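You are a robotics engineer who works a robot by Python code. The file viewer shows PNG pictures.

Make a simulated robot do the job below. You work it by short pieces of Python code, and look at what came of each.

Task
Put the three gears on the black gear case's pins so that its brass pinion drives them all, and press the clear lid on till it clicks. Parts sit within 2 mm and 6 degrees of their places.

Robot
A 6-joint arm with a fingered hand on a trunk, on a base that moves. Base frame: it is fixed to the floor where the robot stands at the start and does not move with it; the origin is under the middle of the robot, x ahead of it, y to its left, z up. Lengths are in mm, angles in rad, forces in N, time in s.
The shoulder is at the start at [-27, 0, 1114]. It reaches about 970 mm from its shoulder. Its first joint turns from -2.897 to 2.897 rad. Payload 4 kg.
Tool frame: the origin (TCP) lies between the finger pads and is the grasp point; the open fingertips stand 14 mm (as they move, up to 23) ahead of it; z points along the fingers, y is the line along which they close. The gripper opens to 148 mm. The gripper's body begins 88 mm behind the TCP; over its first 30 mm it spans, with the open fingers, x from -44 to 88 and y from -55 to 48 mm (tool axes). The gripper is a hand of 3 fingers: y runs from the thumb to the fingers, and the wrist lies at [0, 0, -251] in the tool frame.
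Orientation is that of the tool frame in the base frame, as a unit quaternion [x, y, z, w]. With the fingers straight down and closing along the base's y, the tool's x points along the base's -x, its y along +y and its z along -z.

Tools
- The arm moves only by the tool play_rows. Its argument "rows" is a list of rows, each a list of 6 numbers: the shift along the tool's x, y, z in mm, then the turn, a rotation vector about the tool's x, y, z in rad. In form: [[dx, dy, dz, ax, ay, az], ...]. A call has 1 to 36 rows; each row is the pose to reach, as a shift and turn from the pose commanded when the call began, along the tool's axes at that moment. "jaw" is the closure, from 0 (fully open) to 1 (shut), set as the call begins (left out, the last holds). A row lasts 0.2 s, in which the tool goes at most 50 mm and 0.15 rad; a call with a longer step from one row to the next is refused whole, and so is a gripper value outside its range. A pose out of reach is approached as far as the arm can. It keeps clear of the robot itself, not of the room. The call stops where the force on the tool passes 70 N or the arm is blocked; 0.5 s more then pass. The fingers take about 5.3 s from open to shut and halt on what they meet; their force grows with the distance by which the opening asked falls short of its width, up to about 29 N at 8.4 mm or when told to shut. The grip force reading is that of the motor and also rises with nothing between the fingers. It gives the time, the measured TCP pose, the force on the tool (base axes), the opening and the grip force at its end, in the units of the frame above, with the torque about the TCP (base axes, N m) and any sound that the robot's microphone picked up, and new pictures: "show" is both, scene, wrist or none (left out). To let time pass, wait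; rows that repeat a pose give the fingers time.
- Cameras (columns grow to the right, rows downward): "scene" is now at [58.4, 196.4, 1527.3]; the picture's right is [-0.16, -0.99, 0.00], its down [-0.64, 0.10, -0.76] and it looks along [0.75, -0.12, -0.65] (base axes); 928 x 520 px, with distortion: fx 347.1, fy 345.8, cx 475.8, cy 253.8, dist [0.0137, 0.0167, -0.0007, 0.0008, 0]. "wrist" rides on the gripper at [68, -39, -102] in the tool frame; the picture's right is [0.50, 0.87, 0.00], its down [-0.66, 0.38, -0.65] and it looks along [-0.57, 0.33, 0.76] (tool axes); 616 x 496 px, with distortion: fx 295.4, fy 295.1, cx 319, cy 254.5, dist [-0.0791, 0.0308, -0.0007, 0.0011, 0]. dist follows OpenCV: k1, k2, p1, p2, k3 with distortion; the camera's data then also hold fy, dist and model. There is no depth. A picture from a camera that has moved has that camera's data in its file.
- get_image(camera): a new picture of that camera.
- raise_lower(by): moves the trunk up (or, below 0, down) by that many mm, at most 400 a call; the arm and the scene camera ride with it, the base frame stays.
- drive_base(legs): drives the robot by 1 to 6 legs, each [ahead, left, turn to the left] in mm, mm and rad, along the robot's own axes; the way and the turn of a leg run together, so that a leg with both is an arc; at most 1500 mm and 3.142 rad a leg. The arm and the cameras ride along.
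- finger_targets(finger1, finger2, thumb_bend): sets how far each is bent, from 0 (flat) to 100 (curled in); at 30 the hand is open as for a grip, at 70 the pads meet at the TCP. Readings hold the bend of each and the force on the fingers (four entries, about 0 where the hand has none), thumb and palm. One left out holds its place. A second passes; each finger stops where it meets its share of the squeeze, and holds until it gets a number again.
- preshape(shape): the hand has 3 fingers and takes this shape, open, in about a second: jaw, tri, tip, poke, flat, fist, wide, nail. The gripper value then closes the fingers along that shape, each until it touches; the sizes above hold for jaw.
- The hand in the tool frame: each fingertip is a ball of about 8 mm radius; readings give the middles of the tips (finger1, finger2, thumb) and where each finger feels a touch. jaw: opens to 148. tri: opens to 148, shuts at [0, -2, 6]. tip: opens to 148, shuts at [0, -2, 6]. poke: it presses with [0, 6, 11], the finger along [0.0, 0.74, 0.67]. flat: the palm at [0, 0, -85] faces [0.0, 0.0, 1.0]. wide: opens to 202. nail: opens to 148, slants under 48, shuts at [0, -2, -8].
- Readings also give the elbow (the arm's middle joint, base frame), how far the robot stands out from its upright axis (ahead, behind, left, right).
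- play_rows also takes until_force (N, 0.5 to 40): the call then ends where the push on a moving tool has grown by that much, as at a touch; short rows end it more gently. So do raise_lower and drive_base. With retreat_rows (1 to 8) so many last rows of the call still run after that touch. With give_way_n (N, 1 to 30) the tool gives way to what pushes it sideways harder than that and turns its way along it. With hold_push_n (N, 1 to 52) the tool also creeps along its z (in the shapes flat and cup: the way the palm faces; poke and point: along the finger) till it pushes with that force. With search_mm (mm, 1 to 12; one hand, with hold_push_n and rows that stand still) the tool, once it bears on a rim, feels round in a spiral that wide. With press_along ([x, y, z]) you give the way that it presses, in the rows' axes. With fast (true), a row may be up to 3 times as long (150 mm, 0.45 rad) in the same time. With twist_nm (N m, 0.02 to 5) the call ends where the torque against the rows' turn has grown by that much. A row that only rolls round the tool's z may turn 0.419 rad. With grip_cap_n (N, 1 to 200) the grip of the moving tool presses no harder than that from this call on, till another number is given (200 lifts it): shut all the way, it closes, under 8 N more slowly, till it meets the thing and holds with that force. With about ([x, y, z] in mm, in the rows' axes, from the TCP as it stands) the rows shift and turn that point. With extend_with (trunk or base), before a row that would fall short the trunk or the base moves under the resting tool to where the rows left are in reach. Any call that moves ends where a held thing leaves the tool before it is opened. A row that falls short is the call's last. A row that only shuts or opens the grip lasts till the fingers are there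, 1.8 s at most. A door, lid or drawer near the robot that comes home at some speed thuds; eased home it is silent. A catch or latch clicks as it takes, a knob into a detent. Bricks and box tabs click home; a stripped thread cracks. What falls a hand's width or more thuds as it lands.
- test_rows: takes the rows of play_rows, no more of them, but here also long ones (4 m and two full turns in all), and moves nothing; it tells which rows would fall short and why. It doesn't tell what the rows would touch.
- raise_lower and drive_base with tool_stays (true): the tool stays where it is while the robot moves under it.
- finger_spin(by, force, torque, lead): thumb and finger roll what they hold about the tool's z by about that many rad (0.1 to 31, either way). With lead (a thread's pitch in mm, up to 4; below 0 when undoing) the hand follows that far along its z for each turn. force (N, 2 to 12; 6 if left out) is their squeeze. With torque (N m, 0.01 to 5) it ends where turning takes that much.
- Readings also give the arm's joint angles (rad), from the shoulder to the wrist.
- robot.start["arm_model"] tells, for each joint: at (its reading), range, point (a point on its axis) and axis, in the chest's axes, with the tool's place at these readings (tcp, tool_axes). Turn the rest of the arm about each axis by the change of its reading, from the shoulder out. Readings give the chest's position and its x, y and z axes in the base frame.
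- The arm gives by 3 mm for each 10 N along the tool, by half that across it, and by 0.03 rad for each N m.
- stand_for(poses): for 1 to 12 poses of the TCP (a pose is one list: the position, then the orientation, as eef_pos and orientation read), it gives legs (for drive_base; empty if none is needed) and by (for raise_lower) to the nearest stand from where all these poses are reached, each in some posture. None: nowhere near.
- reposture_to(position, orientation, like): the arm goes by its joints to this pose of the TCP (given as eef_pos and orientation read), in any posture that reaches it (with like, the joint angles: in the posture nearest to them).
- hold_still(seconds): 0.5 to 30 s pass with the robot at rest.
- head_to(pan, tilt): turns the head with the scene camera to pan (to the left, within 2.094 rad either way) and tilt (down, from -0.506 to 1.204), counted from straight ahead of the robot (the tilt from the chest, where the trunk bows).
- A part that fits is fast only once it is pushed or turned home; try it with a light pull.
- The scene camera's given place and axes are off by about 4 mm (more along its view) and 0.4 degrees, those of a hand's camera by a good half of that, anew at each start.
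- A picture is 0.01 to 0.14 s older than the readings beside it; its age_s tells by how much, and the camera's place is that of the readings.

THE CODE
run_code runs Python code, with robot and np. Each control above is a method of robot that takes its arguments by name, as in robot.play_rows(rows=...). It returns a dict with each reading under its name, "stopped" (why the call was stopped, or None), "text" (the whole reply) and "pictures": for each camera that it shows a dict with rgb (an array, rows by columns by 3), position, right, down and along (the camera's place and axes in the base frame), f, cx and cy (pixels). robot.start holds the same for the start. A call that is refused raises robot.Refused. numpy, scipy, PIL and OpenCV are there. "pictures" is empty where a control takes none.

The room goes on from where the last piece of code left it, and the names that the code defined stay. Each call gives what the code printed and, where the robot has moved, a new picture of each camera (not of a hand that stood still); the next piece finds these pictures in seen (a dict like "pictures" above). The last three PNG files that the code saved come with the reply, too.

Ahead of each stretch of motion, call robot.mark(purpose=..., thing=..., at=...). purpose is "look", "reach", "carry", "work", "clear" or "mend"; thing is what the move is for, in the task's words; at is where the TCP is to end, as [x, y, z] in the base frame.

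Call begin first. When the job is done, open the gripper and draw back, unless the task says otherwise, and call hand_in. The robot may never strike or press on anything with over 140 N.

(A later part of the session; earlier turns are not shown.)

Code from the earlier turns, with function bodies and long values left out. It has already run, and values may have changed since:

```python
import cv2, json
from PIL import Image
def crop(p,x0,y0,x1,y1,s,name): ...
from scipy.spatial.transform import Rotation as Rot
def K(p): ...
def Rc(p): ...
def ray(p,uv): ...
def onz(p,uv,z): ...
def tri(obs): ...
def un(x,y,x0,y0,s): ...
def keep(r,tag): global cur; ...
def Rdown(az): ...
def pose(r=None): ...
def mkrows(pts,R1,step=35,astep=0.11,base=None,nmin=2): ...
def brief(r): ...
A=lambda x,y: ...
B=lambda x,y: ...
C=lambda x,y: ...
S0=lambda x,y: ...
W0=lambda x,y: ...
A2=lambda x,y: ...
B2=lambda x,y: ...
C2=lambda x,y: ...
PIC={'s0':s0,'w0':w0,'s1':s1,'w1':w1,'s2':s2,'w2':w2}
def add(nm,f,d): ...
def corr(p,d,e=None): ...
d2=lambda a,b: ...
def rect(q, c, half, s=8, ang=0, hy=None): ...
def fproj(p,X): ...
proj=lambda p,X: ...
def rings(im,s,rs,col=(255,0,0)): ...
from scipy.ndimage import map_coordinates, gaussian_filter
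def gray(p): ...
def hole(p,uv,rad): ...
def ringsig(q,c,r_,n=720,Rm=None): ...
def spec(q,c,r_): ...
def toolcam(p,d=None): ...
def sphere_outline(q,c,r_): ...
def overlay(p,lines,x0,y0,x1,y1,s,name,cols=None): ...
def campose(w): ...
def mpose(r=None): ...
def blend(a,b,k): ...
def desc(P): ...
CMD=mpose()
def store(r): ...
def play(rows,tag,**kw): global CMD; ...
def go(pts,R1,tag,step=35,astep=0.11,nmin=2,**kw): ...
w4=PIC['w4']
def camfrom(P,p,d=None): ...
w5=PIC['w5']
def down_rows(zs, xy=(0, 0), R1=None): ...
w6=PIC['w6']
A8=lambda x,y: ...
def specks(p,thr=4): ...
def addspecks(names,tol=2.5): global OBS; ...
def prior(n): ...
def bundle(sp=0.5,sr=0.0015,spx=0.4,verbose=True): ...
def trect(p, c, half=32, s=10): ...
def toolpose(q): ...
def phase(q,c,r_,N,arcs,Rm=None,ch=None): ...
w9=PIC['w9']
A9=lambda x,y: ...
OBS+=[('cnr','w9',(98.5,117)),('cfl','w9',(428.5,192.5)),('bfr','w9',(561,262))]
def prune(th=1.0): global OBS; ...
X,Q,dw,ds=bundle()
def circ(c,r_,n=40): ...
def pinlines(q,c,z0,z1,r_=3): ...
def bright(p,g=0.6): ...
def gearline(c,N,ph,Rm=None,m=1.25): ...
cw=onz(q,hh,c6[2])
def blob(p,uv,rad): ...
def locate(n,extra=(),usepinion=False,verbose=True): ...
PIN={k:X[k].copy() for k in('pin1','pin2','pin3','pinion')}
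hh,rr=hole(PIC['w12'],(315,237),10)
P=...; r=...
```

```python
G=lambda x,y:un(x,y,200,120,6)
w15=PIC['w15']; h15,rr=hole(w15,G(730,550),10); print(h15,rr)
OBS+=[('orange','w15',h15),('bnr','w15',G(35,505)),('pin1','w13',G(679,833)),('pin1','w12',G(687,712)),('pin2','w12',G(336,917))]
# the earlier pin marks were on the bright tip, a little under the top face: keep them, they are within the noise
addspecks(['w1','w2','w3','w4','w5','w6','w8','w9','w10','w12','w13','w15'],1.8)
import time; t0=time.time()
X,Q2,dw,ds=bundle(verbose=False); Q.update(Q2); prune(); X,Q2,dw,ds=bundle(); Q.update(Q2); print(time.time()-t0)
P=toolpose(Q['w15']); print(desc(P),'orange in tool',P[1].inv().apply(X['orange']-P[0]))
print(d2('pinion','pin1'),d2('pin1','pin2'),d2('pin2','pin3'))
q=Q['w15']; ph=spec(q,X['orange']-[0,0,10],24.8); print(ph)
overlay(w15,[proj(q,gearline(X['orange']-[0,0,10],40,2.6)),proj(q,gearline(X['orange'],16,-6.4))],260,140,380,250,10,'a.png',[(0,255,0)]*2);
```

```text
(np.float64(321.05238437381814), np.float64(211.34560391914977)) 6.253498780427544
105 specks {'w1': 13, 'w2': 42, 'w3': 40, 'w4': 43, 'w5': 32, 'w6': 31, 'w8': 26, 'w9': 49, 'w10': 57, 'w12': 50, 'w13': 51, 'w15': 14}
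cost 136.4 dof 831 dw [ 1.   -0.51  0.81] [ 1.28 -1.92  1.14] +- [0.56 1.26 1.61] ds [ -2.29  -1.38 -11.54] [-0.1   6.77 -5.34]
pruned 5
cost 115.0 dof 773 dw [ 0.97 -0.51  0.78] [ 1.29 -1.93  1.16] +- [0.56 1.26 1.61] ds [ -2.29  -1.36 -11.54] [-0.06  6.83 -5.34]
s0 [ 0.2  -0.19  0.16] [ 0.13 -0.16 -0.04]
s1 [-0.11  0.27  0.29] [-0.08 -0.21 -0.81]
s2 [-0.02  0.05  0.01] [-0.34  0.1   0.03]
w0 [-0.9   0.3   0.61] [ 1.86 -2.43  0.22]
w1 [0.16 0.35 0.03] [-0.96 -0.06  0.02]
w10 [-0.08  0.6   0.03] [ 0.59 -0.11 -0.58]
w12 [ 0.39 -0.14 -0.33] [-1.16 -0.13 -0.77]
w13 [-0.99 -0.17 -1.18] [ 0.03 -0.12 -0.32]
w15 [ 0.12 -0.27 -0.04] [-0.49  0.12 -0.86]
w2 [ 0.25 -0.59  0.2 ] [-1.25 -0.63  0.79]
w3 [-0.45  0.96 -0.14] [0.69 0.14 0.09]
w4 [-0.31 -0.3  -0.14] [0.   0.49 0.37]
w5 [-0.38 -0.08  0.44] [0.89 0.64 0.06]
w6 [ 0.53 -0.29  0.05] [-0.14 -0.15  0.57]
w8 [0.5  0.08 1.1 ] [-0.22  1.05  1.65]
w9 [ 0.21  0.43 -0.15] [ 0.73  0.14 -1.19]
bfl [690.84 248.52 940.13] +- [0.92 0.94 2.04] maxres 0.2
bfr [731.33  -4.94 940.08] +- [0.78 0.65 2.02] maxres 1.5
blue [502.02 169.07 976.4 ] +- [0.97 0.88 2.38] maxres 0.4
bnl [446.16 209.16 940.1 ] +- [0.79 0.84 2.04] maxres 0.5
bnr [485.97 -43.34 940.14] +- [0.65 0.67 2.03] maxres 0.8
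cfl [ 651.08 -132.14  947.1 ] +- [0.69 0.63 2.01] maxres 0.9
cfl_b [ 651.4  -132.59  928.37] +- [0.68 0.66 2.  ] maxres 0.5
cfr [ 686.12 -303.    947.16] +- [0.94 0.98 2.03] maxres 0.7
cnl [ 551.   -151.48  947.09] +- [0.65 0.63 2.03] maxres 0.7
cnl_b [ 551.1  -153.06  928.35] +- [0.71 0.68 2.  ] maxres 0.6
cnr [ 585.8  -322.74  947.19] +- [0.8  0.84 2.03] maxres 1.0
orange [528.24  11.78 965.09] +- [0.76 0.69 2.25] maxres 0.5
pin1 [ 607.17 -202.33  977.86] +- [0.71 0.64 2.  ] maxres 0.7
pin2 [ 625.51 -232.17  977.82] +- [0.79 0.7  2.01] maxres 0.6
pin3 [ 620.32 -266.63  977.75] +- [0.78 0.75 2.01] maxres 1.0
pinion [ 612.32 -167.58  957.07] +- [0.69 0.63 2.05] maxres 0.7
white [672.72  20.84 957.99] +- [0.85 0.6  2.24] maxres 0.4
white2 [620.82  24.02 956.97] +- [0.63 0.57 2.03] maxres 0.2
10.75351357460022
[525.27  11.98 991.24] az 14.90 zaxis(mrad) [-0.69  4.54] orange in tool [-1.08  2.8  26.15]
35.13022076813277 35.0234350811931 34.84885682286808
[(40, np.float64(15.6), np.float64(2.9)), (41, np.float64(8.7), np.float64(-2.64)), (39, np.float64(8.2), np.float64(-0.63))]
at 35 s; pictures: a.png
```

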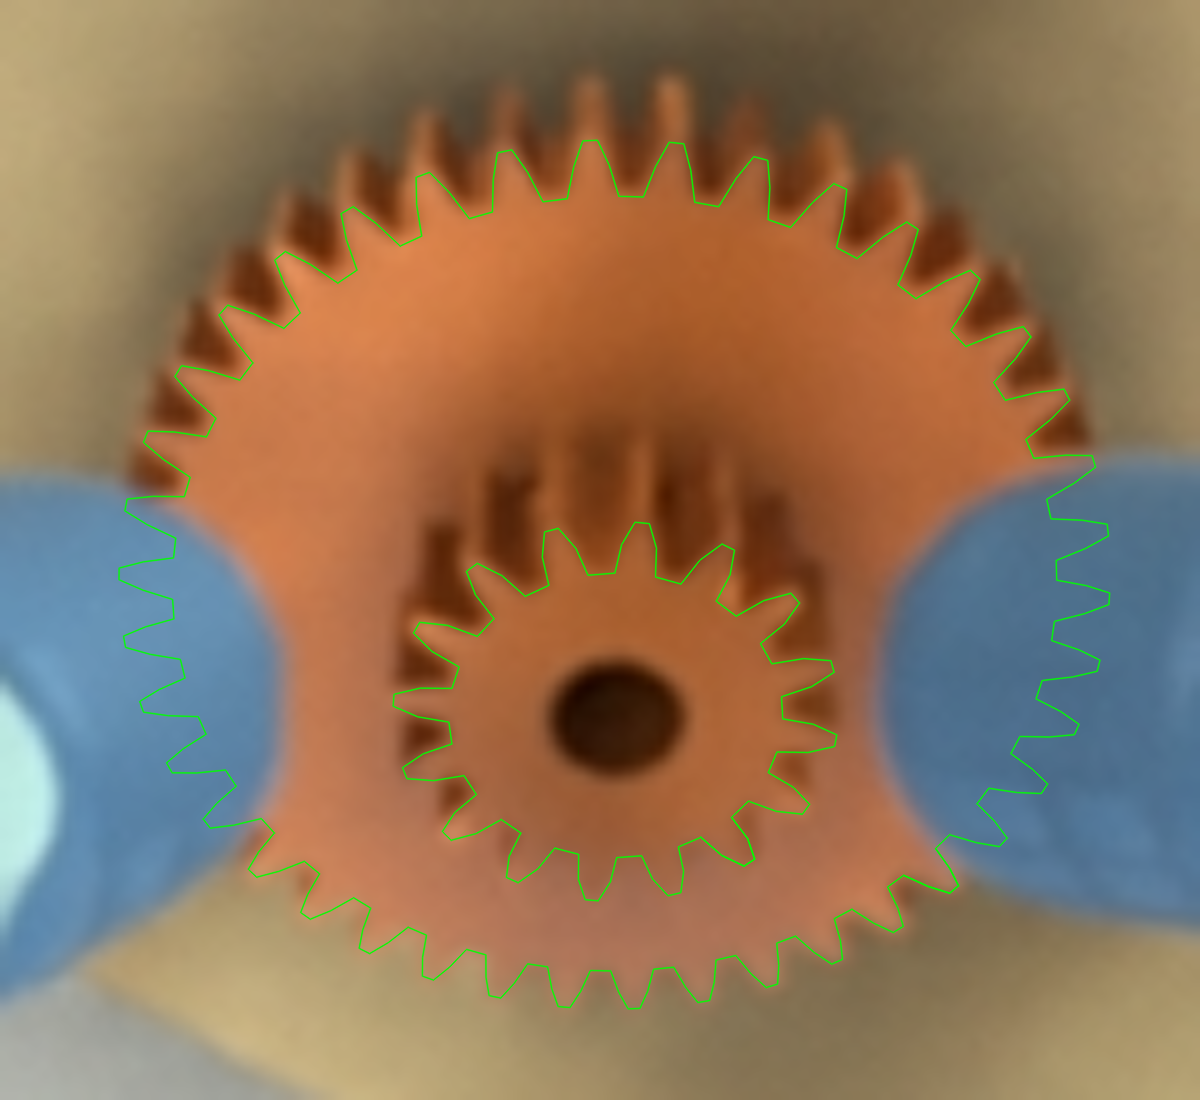

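```python
R1=Rdown(15); t=X['orange']-R1.apply([-0.2,-0.6,1.9]); d=t-P[0]; print(t,d)
robot.mark(purpose='reach',thing='orange gear',at=[float(v) for v in t])
Rt=CMD[1]*Rot.from_rotvec((P[1].inv()*R1).as_rotvec()*0.6)
D=-d[2]
r=play(down_rows([2,6,11,16,D-4.5,D-2.5,D-1,D],d[:2],Rt),'o_touch',until_force=3)
P=locate('w16'); print('orange in tool',P[1].inv().apply(X['orange']-P[0]))
h16,rr=hole(PIC['w16'],(317,237),10); print(h16,proj(Q['w16'],X['orange']))
crop(PIC['w16'],200,120,440,280,6,'a.png')
```

```text
[528.76  12.13 966.99] [  3.49   0.15 -24.26]
# 16 o_touch stopped: stopped in row 8: the force on the tool changed by as much as was asked; the commanded pose now lies on the row's line, as far along as the tool got t 36.9
 pred [530.31  11.97 967.52] az 15.04 zaxis(mrad) [ 0.24 -1.22]
 eef  [529.3  10.9 968.2] az 15.11 zaxis(mrad) [-0.84 -4.39]
 cam  [528.22  12.12 968.59] az 15.01 zaxis(mrad) [-1.01 -0.76]
 ft_force: [0.2, -0.2, 0.6]; moment: [0.03, 0.0, -0.02]; finger_gap: 30.0; grasp_force: 0.1; bend: [62.0, 62.0, 62.0]; finger forces: [0.2, 0.3, 0.0, 0.1, 0.0, 0.1]; fingertips: [[19.8, 11.7, 5.7], [-20.3, 11.1, 5.8], [-0.2, -23.1, 6.0]]; stopped in row 8: the force on the tool changed by as much as was asked; the commanded pose now lies on the row's line, as far along as the tool got
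 vis  [529.07  11.18 968.13] az 15.01 zaxis(mrad) [-0.9 -3.3] from 12 rms 0.29
orange in tool [ 0.8  -0.64  3.05]
(np.float64(317.083376861996), np.float64(234.8600484073502)) [[316.69 233.6 ]]
at 37 s; pictures: scene, wrist, a.png
```

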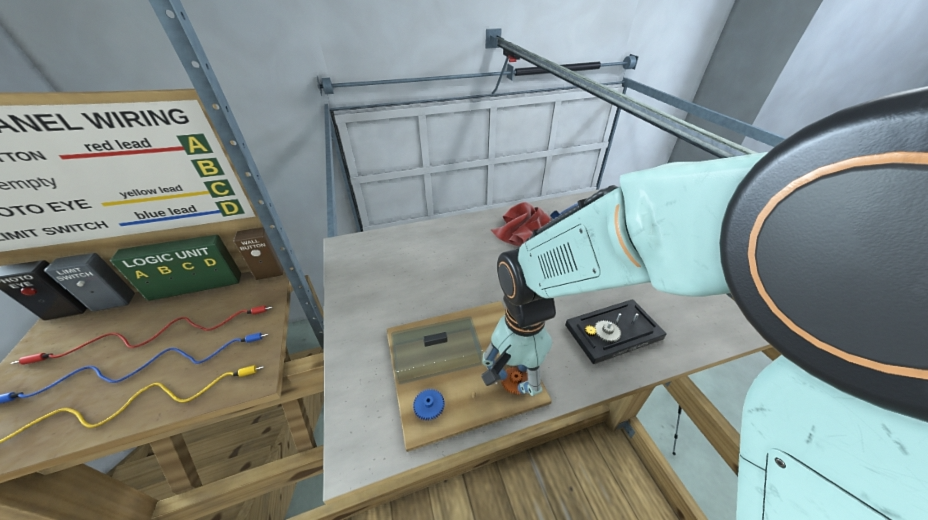

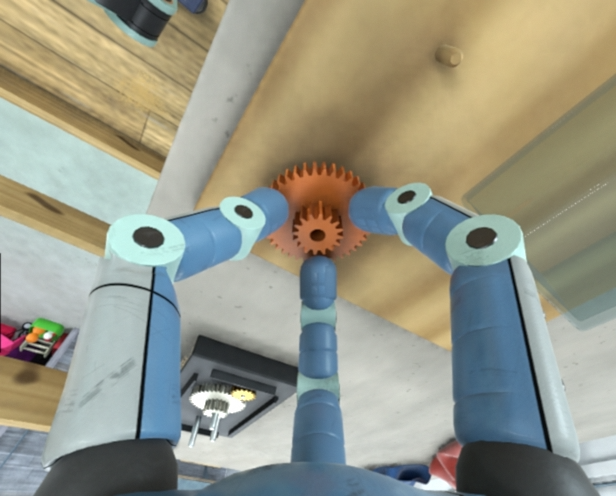

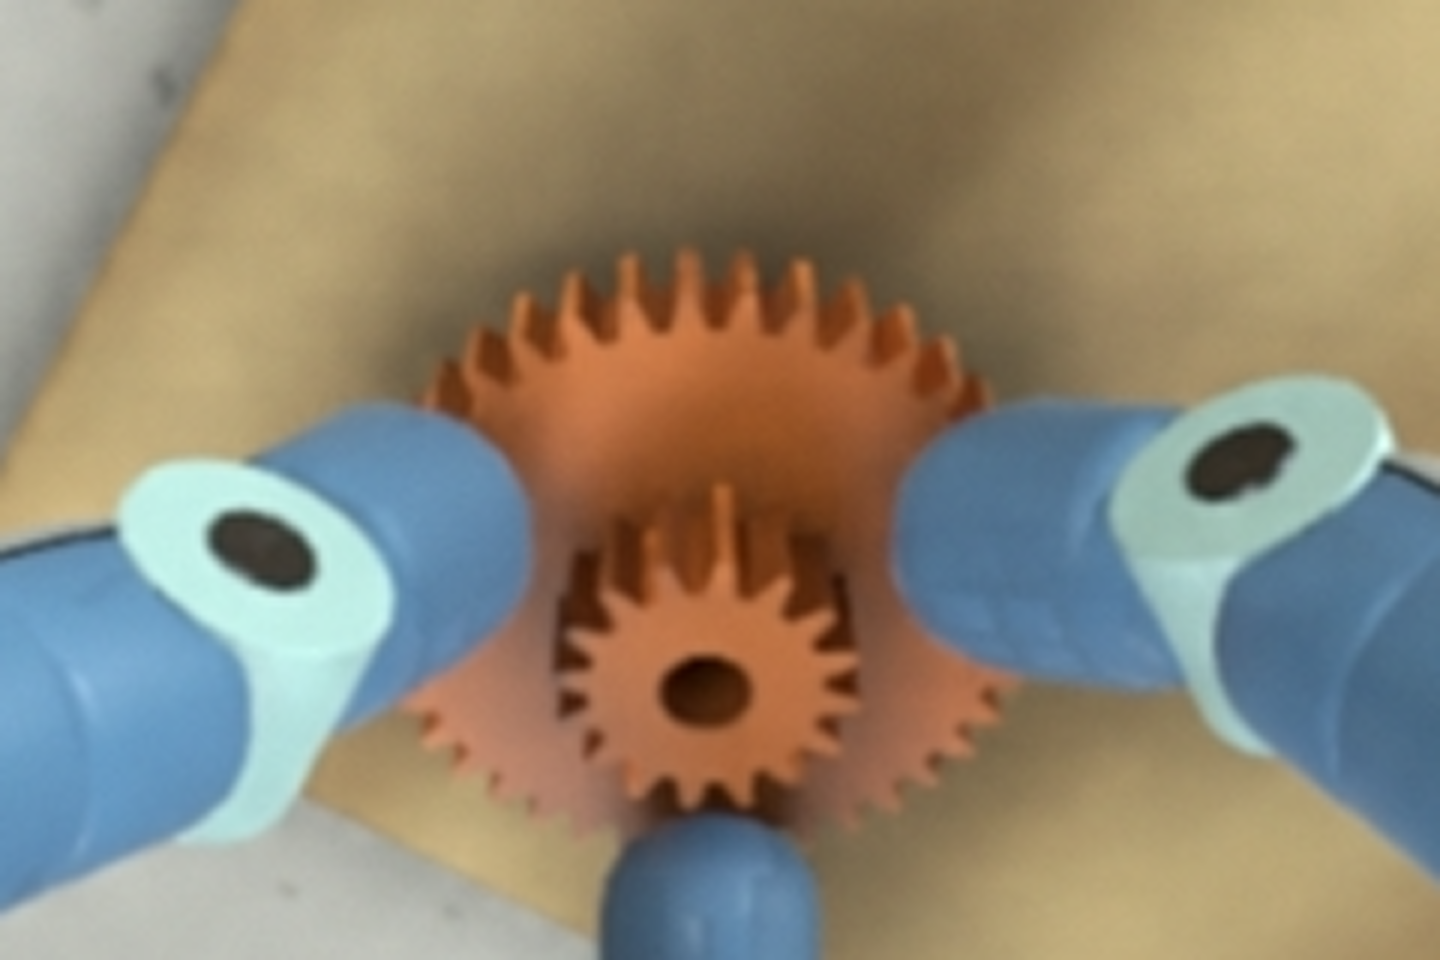

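```python
r=play([[0.2,-0.2,0.2,0,0,0]]*2,'o_grip',jaw=1.0,grip_cap_n=14)
P=locate('w17'); h17,rr=hole(PIC['w17'],(316,236),10); print(h17)
crop(PIC['w17'],200,120,440,280,6,'a.png')
```

```text
# 17 o_grip stopped: None t 38.6
 pred [528.51  11.65 968.19] az 15.05 zaxis(mrad) [-0.11 -1.62]
 eef  [529.7  10.9 968.1] az 15.11 zaxis(mrad) [-0.84 -4.39]
 cam  [528.64  12.02 968.5 ] az 15.01 zaxis(mrad) [-0.79 -0.87]
 ft_force: [1.7, -0.3, 0.3]; moment: [0.01, -0.01, 0.0]; finger_gap: 18.4; grasp_force: 9.6; bend: [68.0, 68.0, 64.0]; finger forces: [8.3, 10.2, 0.1, 0.0, 6.4, 0.0]; fingertips: [[12.8, 6.1, 4.8], [-10.5, 6.4, 4.5], [-0.9, -16.8, 5.3]]; touch: [[7.2, 3.3, 5.0], [-7.3, 3.3, 6.3], [0.5, -12.3, 5.2]]
 vis  [529.52  11.14 968.  ] az 15.01 zaxis(mrad) [-0.8  -3.25] from 13 rms 0.3
(np.float64(312.2430236023856), np.float64(232.65912995276136))
at 39 s; pictures: scene, wrist, a.png
```

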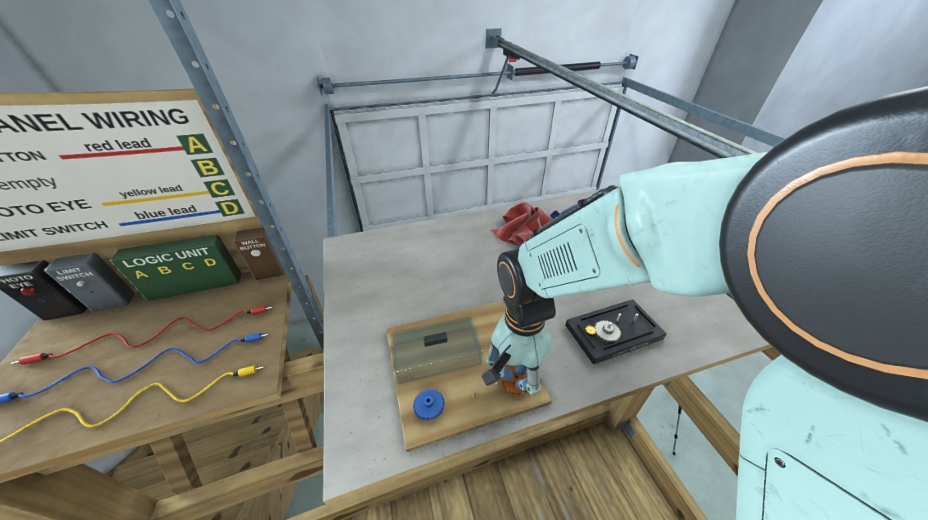

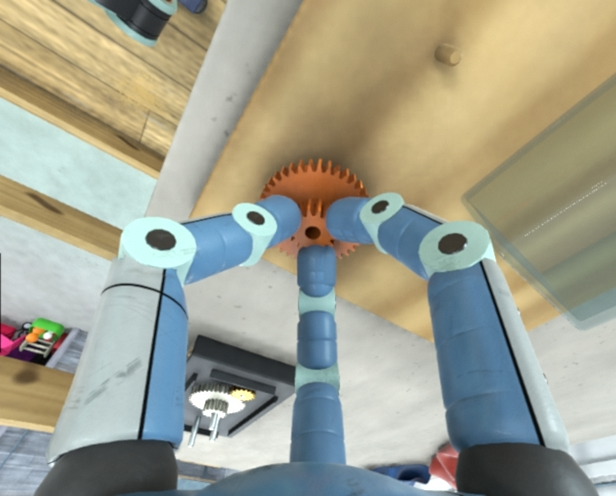

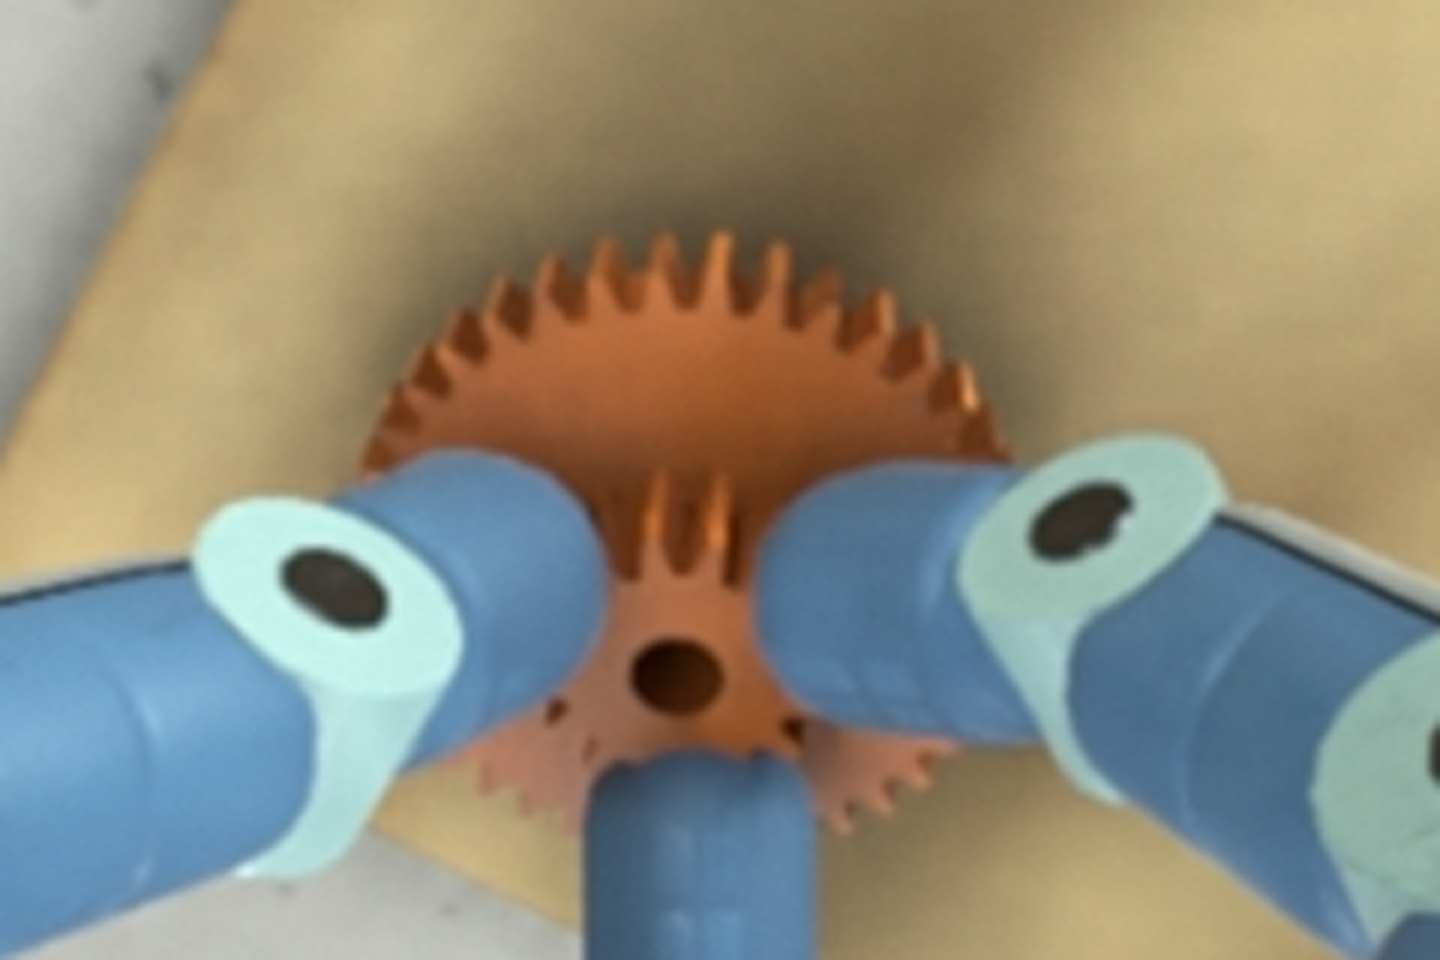

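```python
from scipy.optimize import minimize
def edgepts(N,m=1.25,ds_=0.35):
    L=gearline([0,0,0],N,0); P=[];Nn=[]
    for a,b in zip(L[:6*N],L[1:6*N+1]):
        l=np.linalg.norm(b-a); k=max(1,int(round(l/ds_))); t=(b-a)/l
        for i in range(k): P.append(a+(b-a)*(i+.5)/k); Nn.append([t[1],-t[0],0])
    return np.array(P),np.array(Nn)
E40=edgepts(40);E16=edgepts(16)
ARCS=[(-80,20),(97,120),(177,200)]
def fitgear(p,h,z0,ph0,arcs=ARCS,dz=10,sz=0.7,q=None,show=None,small=None,signs=None):
    q=q or toolcam(p,dw); im=[gaussian_filter(np.log(p['rgb'][...,k].astype(float)+15),0.5) for k in range(3)]
    P,Nn=E40; ang=(np.degrees(np.arctan2(P[:,1],P[:,0]))+ph0)
    sel=[((ang-a)%360)<(b-a) for a,b in arcs]
    def model(x):
        c=onz(q,h,x[0]); Rm=Rot.from_rotvec([x[1]/10,x[2]/10,0]); return c,Rm,Rm*Rot.from_rotvec([0,0,x[3]/25])
    def cost(x):
        c,Rm,Rf=model(x); s=0
        for m_ in sel:
            a=proj(q,c+Rf.apply(P[m_]+[0,0,dz]-.35*Nn[m_])); b=proj(q,c+Rf.apply(P[m_]+[0,0,dz]+.35*Nn[m_]))
            d=np.array([(map_coordinates(I,a.T[::-1],order=1)-map_coordinates(I,b.T[::-1],order=1)).mean() for I in im])
            s+=np.log(np.linalg.norm(d)+.01)*np.sqrt(m_.sum())
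        return -s+0.2*((x[0]-z0)/sz)**2
    best=[]
    for dp in (-1.2,0,1.2):
        x0=np.array([z0,0,0,np.radians(ph0+dp)*25])
        o=minimize(cost,x0,method='Nelder-Mead',options=dict(initial_simplex=np.vstack([x0,x0+np.eye(4)*.3]),xatol=.005,fatol=1e-4)); best.append((o.fun,o.x))
    best.sort(key=lambda a:a[0]); x=best[0][1]; c,Rm,Rf=model(x); ph=np.degrees(x[3]/25)
    print('top',c,'axis (deg)',np.degrees(Rm.apply([0,0,1])[:2]),'phase',round(ph,2),'costs',[round(b[0],2) for b in best])
    if show: overlay(p,[proj(q,gearline(c+Rm.apply([0,0,dz]),40,ph,Rm)),proj(q,c+Rm.apply(circ([0,0,0],3.3)))],250,150,380,270,9,show,[(0,255,0)]*2)
    return c,Rm,ph
P16=toolpose(Q['w16'])
fitgear(PIC['w16'],h16,2.8,(15.01+90-2.7+4.5)%9-4.5,arcs=[(-65,5),(80,130),(170,220)])
fitgear(w9,hole(w9,(315,237),10)[0],2.0,-1.7)
print(phase(toolcam(PIC['w17'],dw),onz(toolcam(PIC['w17'],dw),h17,2.8)+[0,0,10],24.8,40,[(-50,-10)]))
ph=phase(toolcam(PIC['w17'],dw),onz(toolcam(PIC['w17'],dw),h17,2.8)+[0,0,10],24.8,40,[(-50,-10)])[0][1]
fitgear(PIC['w17'],h17,2.8,ph,show='a.png');
```

```text
top [ 1.02 -0.56  1.94] axis (deg) [ 0.04 -0.82] phase 3.63 costs [np.float64(55.45), np.float64(55.45), np.float64(55.45)]
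top [ 0.94 -1.49 -0.32] axis (deg) [ 1.27 -0.32] phase -2.06 costs [np.float64(48.02), np.float64(48.02), np.float64(48.02)]
[(31.5, 3.57)]
top [ 1.65 -3.3   0.96] axis (deg) [0.48 2.29] phase 2.66 costs [np.float64(42.92), np.float64(42.92), np.float64(42.92)]
at 39 s; pictures: a.png
```

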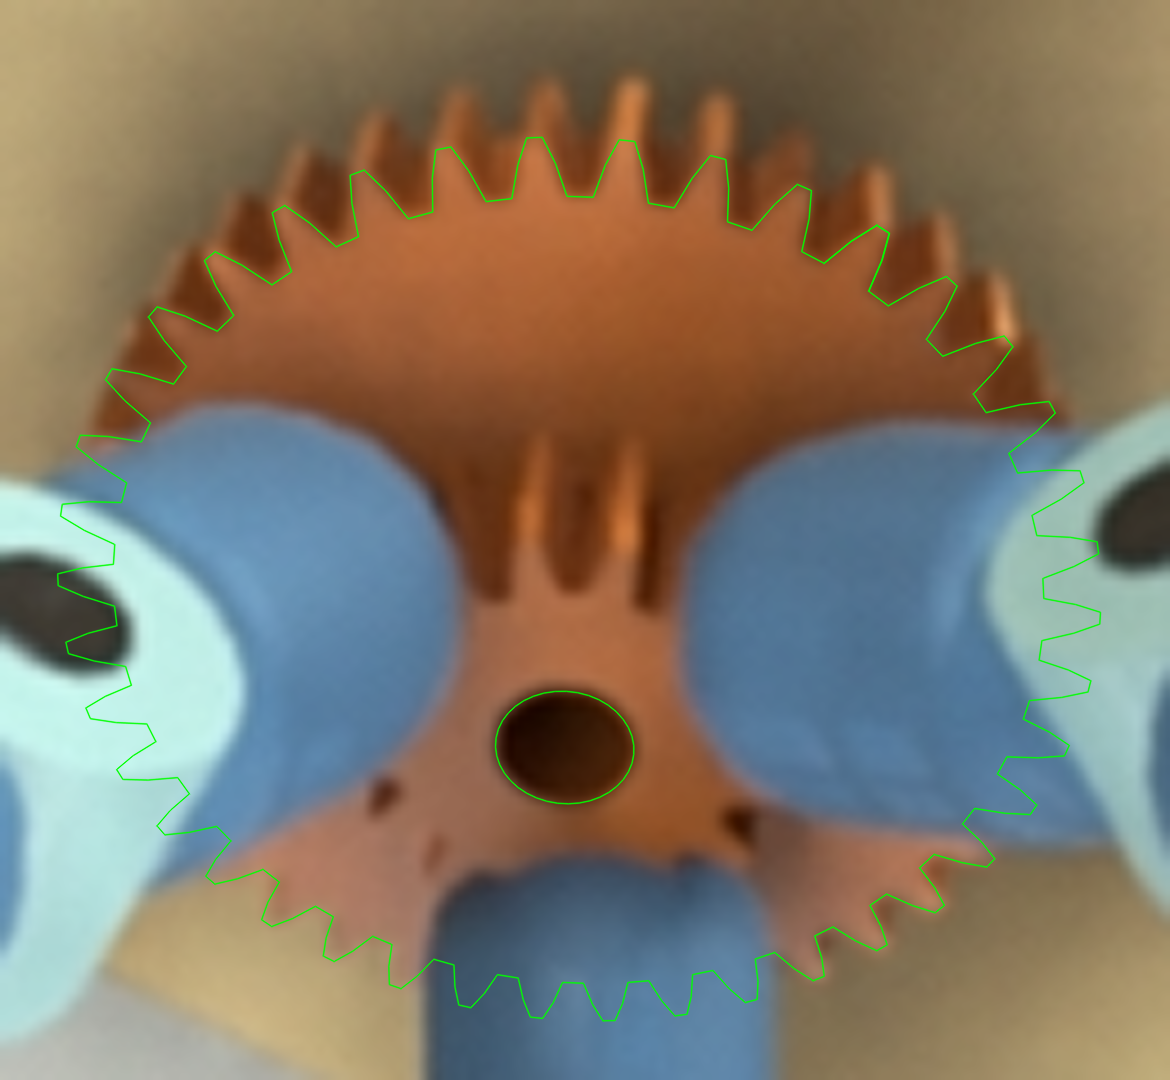

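```python
PIN={k:X[k].copy() for k in('pin1','pin2','pin3','pinion')}
robot.mark(purpose='carry',thing='orange gear',at=[626,-232,974])
r=go([(529,11.4,1040),(570,-100,1040),(628,-232,1040),(628,-232,1025)],Rdown(15),'o_carry',step=28)
P=locate('w18'); w18=PIC['w18']; h18,rr=hole(w18,h17,10); print(h18)
q=toolcam(w18,dw); ph=phase(q,onz(q,h18,2.8)+[0,0,10],24.8,40,[(-50,-10)])[0][1]
fitgear(w18,h18,2.8,ph,show='a.png'); fitgear(w18,h18,2.8,ph,sz=.1)
crop(w18,180,60,460,280,5,'b.png')
```

```text
# 18 o_carry stopped: None t 42.5
 pred [ 628. -232. 1025.] az 15.00 zaxis(mrad) [ 0. -0.]
 eef  [ 630.2 -234.4 1023.4] az 15.11 zaxis(mrad) [-1.22 -1.59]
 cam  [ 628.5  -230.64 1022.99] az 15.05 zaxis(mrad) [-4.48 -0.76]
 ft_force: [-0.1, -0.3, -1.1]; moment: [0.02, 0.0, 0.01]; finger_gap: 18.3; grasp_force: 10.3; bend: [68.0, 68.0, 64.0]; finger forces: [9.1, 9.9, 0.1, 0.0, 7.2, 0.0]; fingertips: [[12.8, 6.1, 4.8], [-10.5, 6.4, 4.5], [-0.9, -16.8, 5.3]]; touch: [[6.5, 4.1, 5.2], [-6.4, 2.4, 5.3], [-0.3, -10.4, 5.0]]
 vis  [ 629.12 -232.53 1023.91] az 14.99 zaxis(mrad) [-2.61 -1.91] from 25 rms 0.18
(np.float64(313.34834589677695), np.float64(232.20330911855427))
top [ 2.88 -3.42 -0.24] axis (deg) [1.98 2.57] phase 1.53 costs [np.float64(47.92), np.float64(47.92), np.float64(47.93)]
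top [ 1.   -2.42  2.64] axis (deg) [2.16 2.89] phase 1.33 costs [np.float64(59.16), np.float64(59.16), np.float64(59.16)]
at 43 s; pictures: scene, wrist, a.png, b.png
```

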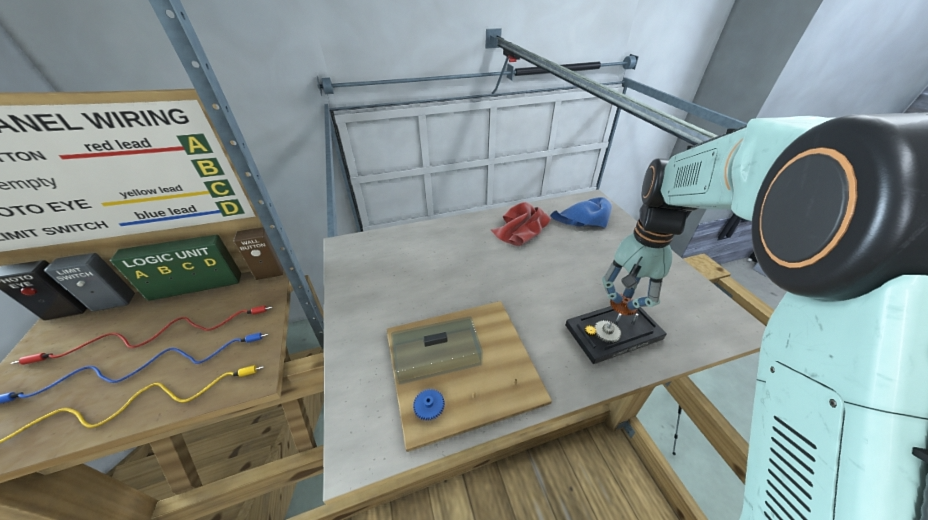

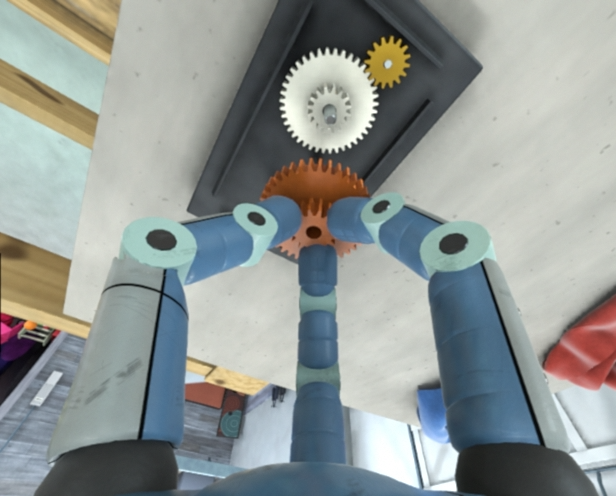

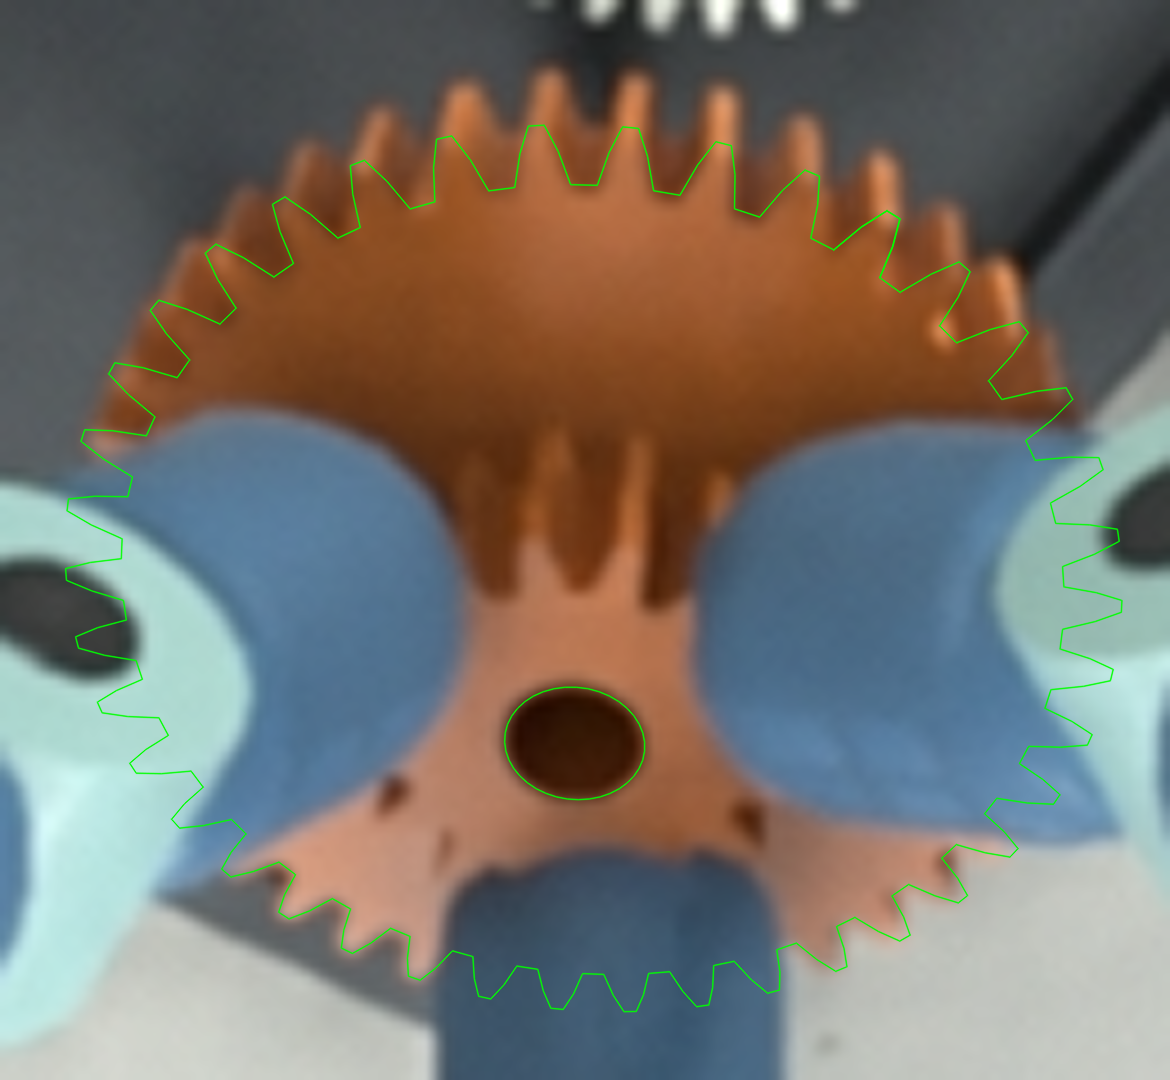

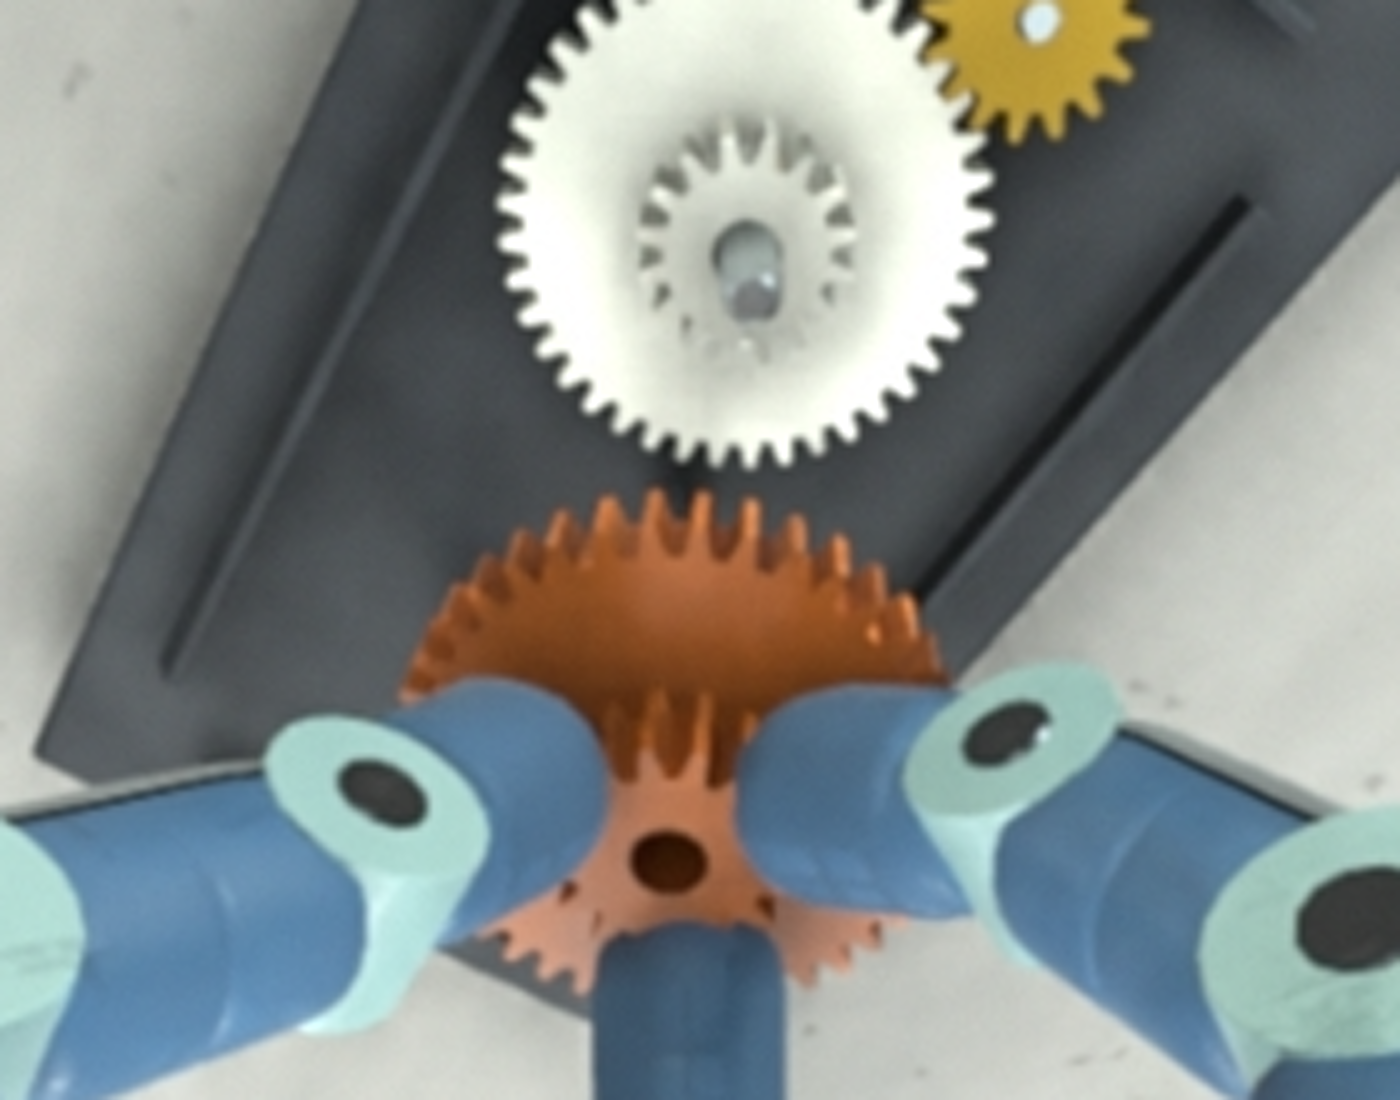

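```python
import scipy.sparse as sps
from scipy.ndimage import binary_dilation, binary_opening
SH=dict(ra=1.25,rd=1.56,w0=1.2,w1=.85,w2=.35,sa=1.25,sd=1.56,v0=1.0,v1=.85,v2=.35,dz=10.,th=7.5,rb=3.25,sig=.7,rh=8.)
def prof(N,a,d,w0,w1,w2,ph):
    rp=N*1.25/2; rr=np.array([rp-d,rp,rp+a,rp+a,rp,rp-d]); w=np.array([-w0,-w1,-w2,w2,w1,w0])
    t=(ph+2*np.pi*np.arange(N)[:,None]/N+(w/rr)[None]).ravel(); rr=np.tile(rr,N)
    return np.c_[rr*np.cos(t),rr*np.sin(t)],(np.arange(N)[:,None]*4+np.array([0,0,1,2,2,3])[None]).ravel()
def render(q,c,Rf,sh,soff,box,ss=6):
    # gear frame: origin at top centre, z pointing down into the gear. soff None: plain hub
    x0,y0,x1,y1=box; Lb=np.zeros(((y1-y0)*ss,(x1-x0)*ss),np.int32); M=Rf.as_matrix(); cam=M.T@(q['position']-c)
    def px(P,z): return np.round(((fproj(q,c+np.c_[P,np.full(len(P),z)]@M.T)-[x0,y0]+.5)*ss-.5)*16).astype(np.int32)
    def prism(P,lab,z0,z1,base,top):
        a=px(P,z0);b=px(P,z1);P2=np.roll(P,-1,0);mid=(P+P2)/2;t=P2-P;n=np.c_[t[:,1],-t[:,0]]
        vis=((cam[:2]-mid)*n).sum(1)>0
        for i in np.argsort(-np.linalg.norm(mid-cam[:2],axis=1)):
            if vis[i]: j=(i+1)%len(P); cv2.fillConvexPoly(Lb,np.array([a[i],a[j],b[j],b[i]]),int(base+lab[i]),8,4)
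        cv2.fillPoly(Lb,[a],top,8,4)
    P,l=prof(40,sh['ra'],sh['rd'],sh['w0'],sh['w1'],sh['w2'],0); prism(P,l,sh['dz'],sh['dz']+sh['th'],5,1)
    if soff is None: prism(circ([0,0,0],sh['rh'],49)[:-1,:2],np.zeros(48),0,sh['dz'],4,2)
    else: P,l=prof(16,sh['sa'],sh['sd'],sh['v0'],sh['v1'],sh['v2'],np.radians(soff)); prism(P,l,0,sh['dz'],165,2)
    cv2.fillPoly(Lb,[px(circ([0,0,0],sh['rb'],41)[:-1,:2],0)],3,8,4)
    return Lb
def fingermask(p):
    im=p['rgb'].astype(int); m=((im[...,2]-im[...,0])>22)|(((im[...,1]-im[...,0])>16)&((im[...,2]-im[...,0])>6))
    return binary_dilation(binary_opening(m,iterations=1),iterations=3)
class Fit:
    def __init__(s,p,q,c,Rf,soff,mask=None,gam=1.0):
        s.q,s.c,s.Rf,s.soff,s.p=q,np.array(c,float),Rf,soff,p
        uv=np.vstack([fproj(q,s.c+Rf.apply(circ([0,0,z],28))) for z in(10,18)])
        s.box=x0,y0,x1,y1=[max(0,int(v)) for v in(*(uv.min(0)-3),*(uv.max(0)+4))]; s.H,s.W=y1-y0,x1-x0
        I=(p['rgb'][y0:y1,x0:x1]/255.)**gam; s.I=(I@[.299,.587,.114]).reshape(-1,1)
        L=render(q,s.c,Rf,SH,soff,s.box)[3::6,3::6]
        m=binary_dilation(L>0,iterations=4)&~(fingermask(p) if mask is None else mask)[y0:y1,x0:x1]; s.m=m.ravel()
        def hat(n,g):
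            k=np.arange(0,n+g,g); return sps.csr_matrix(np.clip(1-abs(np.arange(n)[:,None]-k[None])/g,0,1))
        s.B=sps.kron(hat(s.H,9),hat(s.W,9)).tocsr()
        yy,xx=np.mgrid[0:s.H*6,0:s.W*6]; s.idx=((yy//6)*s.W+xx//6).ravel()
    def pose(s,x): return s.c+x[:3],s.Rf*Rot.from_rotvec(x[3:6]/20)
    def res(s,x,sh=None,img=False):
        sh=sh or SH; c,Rf=s.pose(x); L=render(s.q,c,Rf,sh,s.soff,s.box).ravel()
        Cv=sps.csr_matrix((np.full(len(L),1/36),(s.idx,L)),shape=(s.H*s.W,229)).tocsc()
        A=sps.hstack([s.B.multiply(Cv[:,k]) for k in range(5)]+[Cv[:,5:]]).tocsr()
        def bl(n):
            d=np.arange(-3,4);w=np.exp(-d*d/2/sh['sig']**2);return sps.diags(w/w.sum(),d,shape=(n,n))
        A=(sps.kron(bl(s.H),bl(s.W)).tocsr()[s.m]@A); use=np.asarray(abs(A).sum(0)).ravel()>1e-3; A=A[:,use]
        y=s.I[s.m]; mu=y.mean(0); co=np.linalg.solve((A.T@A).toarray()+.01*np.eye(A.shape[1]),A.T@(y-mu))
        if img:
            o=np.zeros_like(s.I); o[s.m]=A@co+mu; return o.reshape(s.H,s.W)
        return (A@co+mu-y).ravel()
def gn(f,x,h,it=5,prior=None):
    x=np.array(x,float)
    for _ in range(it):
        r0=f(x); J=np.array([(f(x+h*e)-f(x-h*e))/2/h for e in np.eye(len(x))]).T
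        sg=1.5*np.median(abs(r0))*2; w=1/np.sqrt(1+(r0/sg)**2); Hh=J.T@(J*w[:,None]); g=J.T@(w*r0); v=np.mean(w*r0*r0)*6
        if prior is not None: Hh=Hh+v*np.diag(1/prior[1]**2); g=g+v*(x-prior[0])/prior[1]**2
        dx=-np.linalg.solve(Hh,g); x+=np.clip(dx,-.7,.7)
        if abs(dx).max()<.02: break
    return x,np.sqrt(np.diag(np.linalg.inv(Hh))*v),np.sqrt(np.mean(f(x)**2))
Rflip=Rot.from_rotvec([np.pi,0,0])
def Rw(ph): return Rot.from_rotvec([0,0,np.radians(ph)])*Rflip
t0=time.time()
for gam in (1.0,2.2):
    F4=Fit(w4,Q['w4'],X['white2'],Rw(-10.65),0,gam=gam); x,sd,rms=gn(F4.res,np.zeros(6),.12,3); print(gam,x,sd,rms/F4.I[F4.m].std(),time.time()-t0)
Image.fromarray(cv2.resize((np.clip(np.hstack([F4.I.reshape(F4.H,F4.W),F4.res(x,img=True)]),0,1)**(1/2.2)*255).astype(np.uint8),None,fx=5,fy=5,interpolation=cv2.INTER_CUBIC)).save('a.png')
```

```text
1.0 [-0.1   0.05  0.75 -0.09  0.01  0.02] [0.01 0.01 0.02 0.01 0.01 0.  ] 0.09618581693179364 1.3368182182312012
2.2 [-0.04  0.    0.41 -0.09  0.01  0.02] [0.01 0.01 0.02 0.01 0.01 0.  ] 0.1028742740985671 2.6597506999969482
at 43 s; pictures: a.png
```

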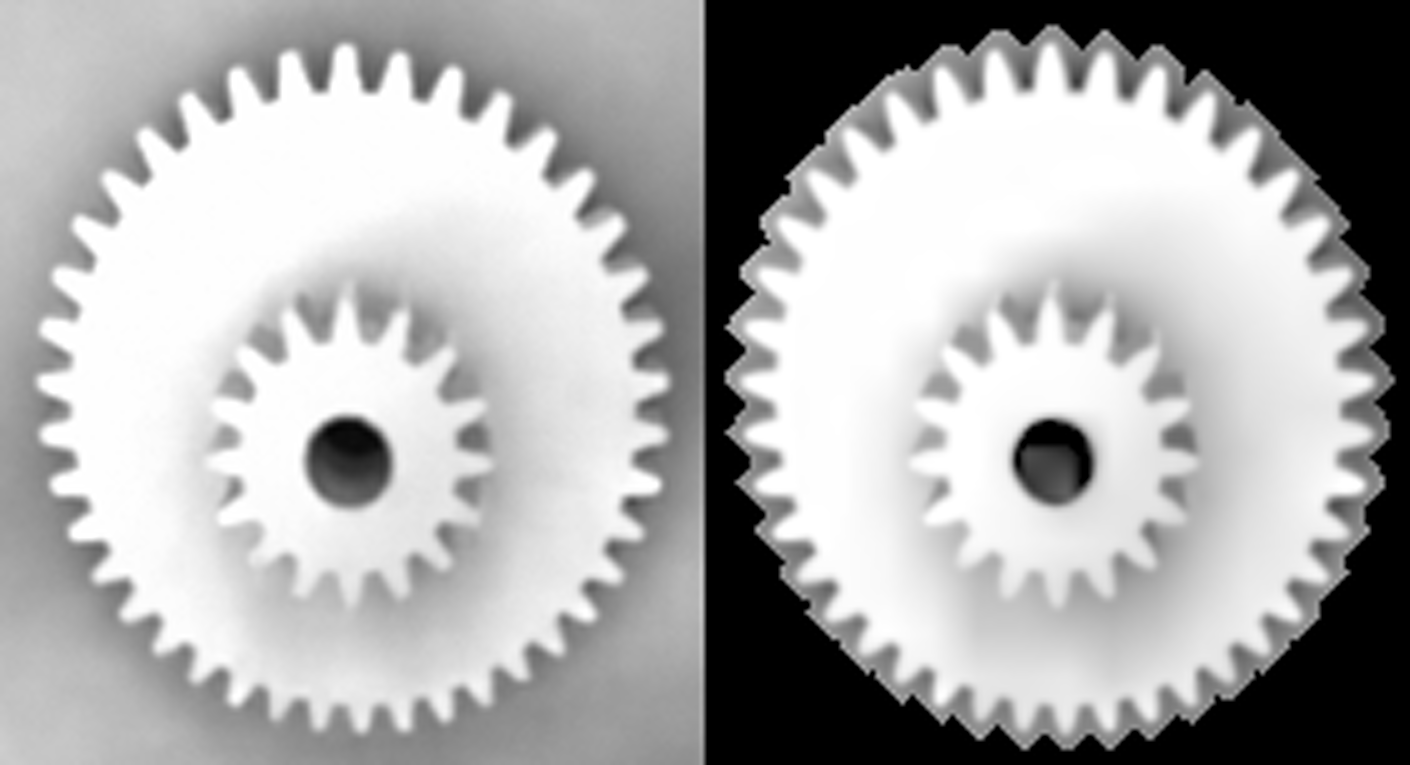

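```python
t0=time.time()
keys=['ra','rd','w0','w1','w2','sa','sd','v0','v1','v2','dz','th','rb','sig']
for gam in (1.0,2.2):
    Fs=[Fit(w4,Q['w4'],X['white2'],Rw(-10.65),0,gam=gam),Fit(w5,Q['w5'],X['white2'],Rw(-10.65),0,gam=gam),Fit(w6,Q['w6'],X['white2'],Rw(-10.65),0,gam=gam),Fit(w15,Q['w15'],X['orange'],Rw(-6.3),0,gam=gam)]
    def f(x):
        sh=dict(SH); sh.update(zip(keys,x)); y=x[len(keys):].reshape(-1,3)
        return np.concatenate([F.res(np.array([a,b,0,0,0,c]),sh) for F,(a,b,c) in zip(Fs,y)])
    x,sd,rms=gn(f,np.r_[[SH[k] for k in keys],np.zeros(12)],.1,3)
    print(gam,dict(zip(keys,x.round(2).tolist())),x[len(keys):],rms/np.concatenate([F.I[F.m] for F in Fs]).std(),time.time()-t0)
    if gam==1.0: SH1=dict(SH); SH1.update(zip(keys,x))
    else: SH2=dict(SH); SH2.update(zip(keys,x))
```

```text
1.0 {'ra': 1.35, 'rd': 1.39, 'w0': 1.22, 'w1': 0.91, 'w2': 0.53, 'sa': 1.28, 'sd': 1.38, 'v0': 1.05, 'v1': 0.88, 'v2': 0.53, 'dz': 10.04, 'th': 6.84, 'rb': 3.35, 'sig': 0.72} [ 0.06 -0.07  0.01  0.07  0.01 -0.    0.1   0.    0.01 -0.06  0.09 -0.03] 0.06800648666397927 14.326247215270996
2.2 {'ra': 1.29, 'rd': 1.46, 'w0': 1.19, 'w1': 0.83, 'w2': 0.49, 'sa': 1.28, 'sd': 1.45, 'v0': 1.02, 'v1': 0.8, 'v2': 0.49, 'dz': 10.03, 'th': 7.05, 'rb': 3.5, 'sig': 0.67} [ 0.05 -0.07  0.01  0.06  0.01 -0.    0.1   0.    0.01 -0.09  0.08 -0.03] 0.06635769879224349 28.10393261909485
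at 43 s; pictures: none, as the robot has not moved
```

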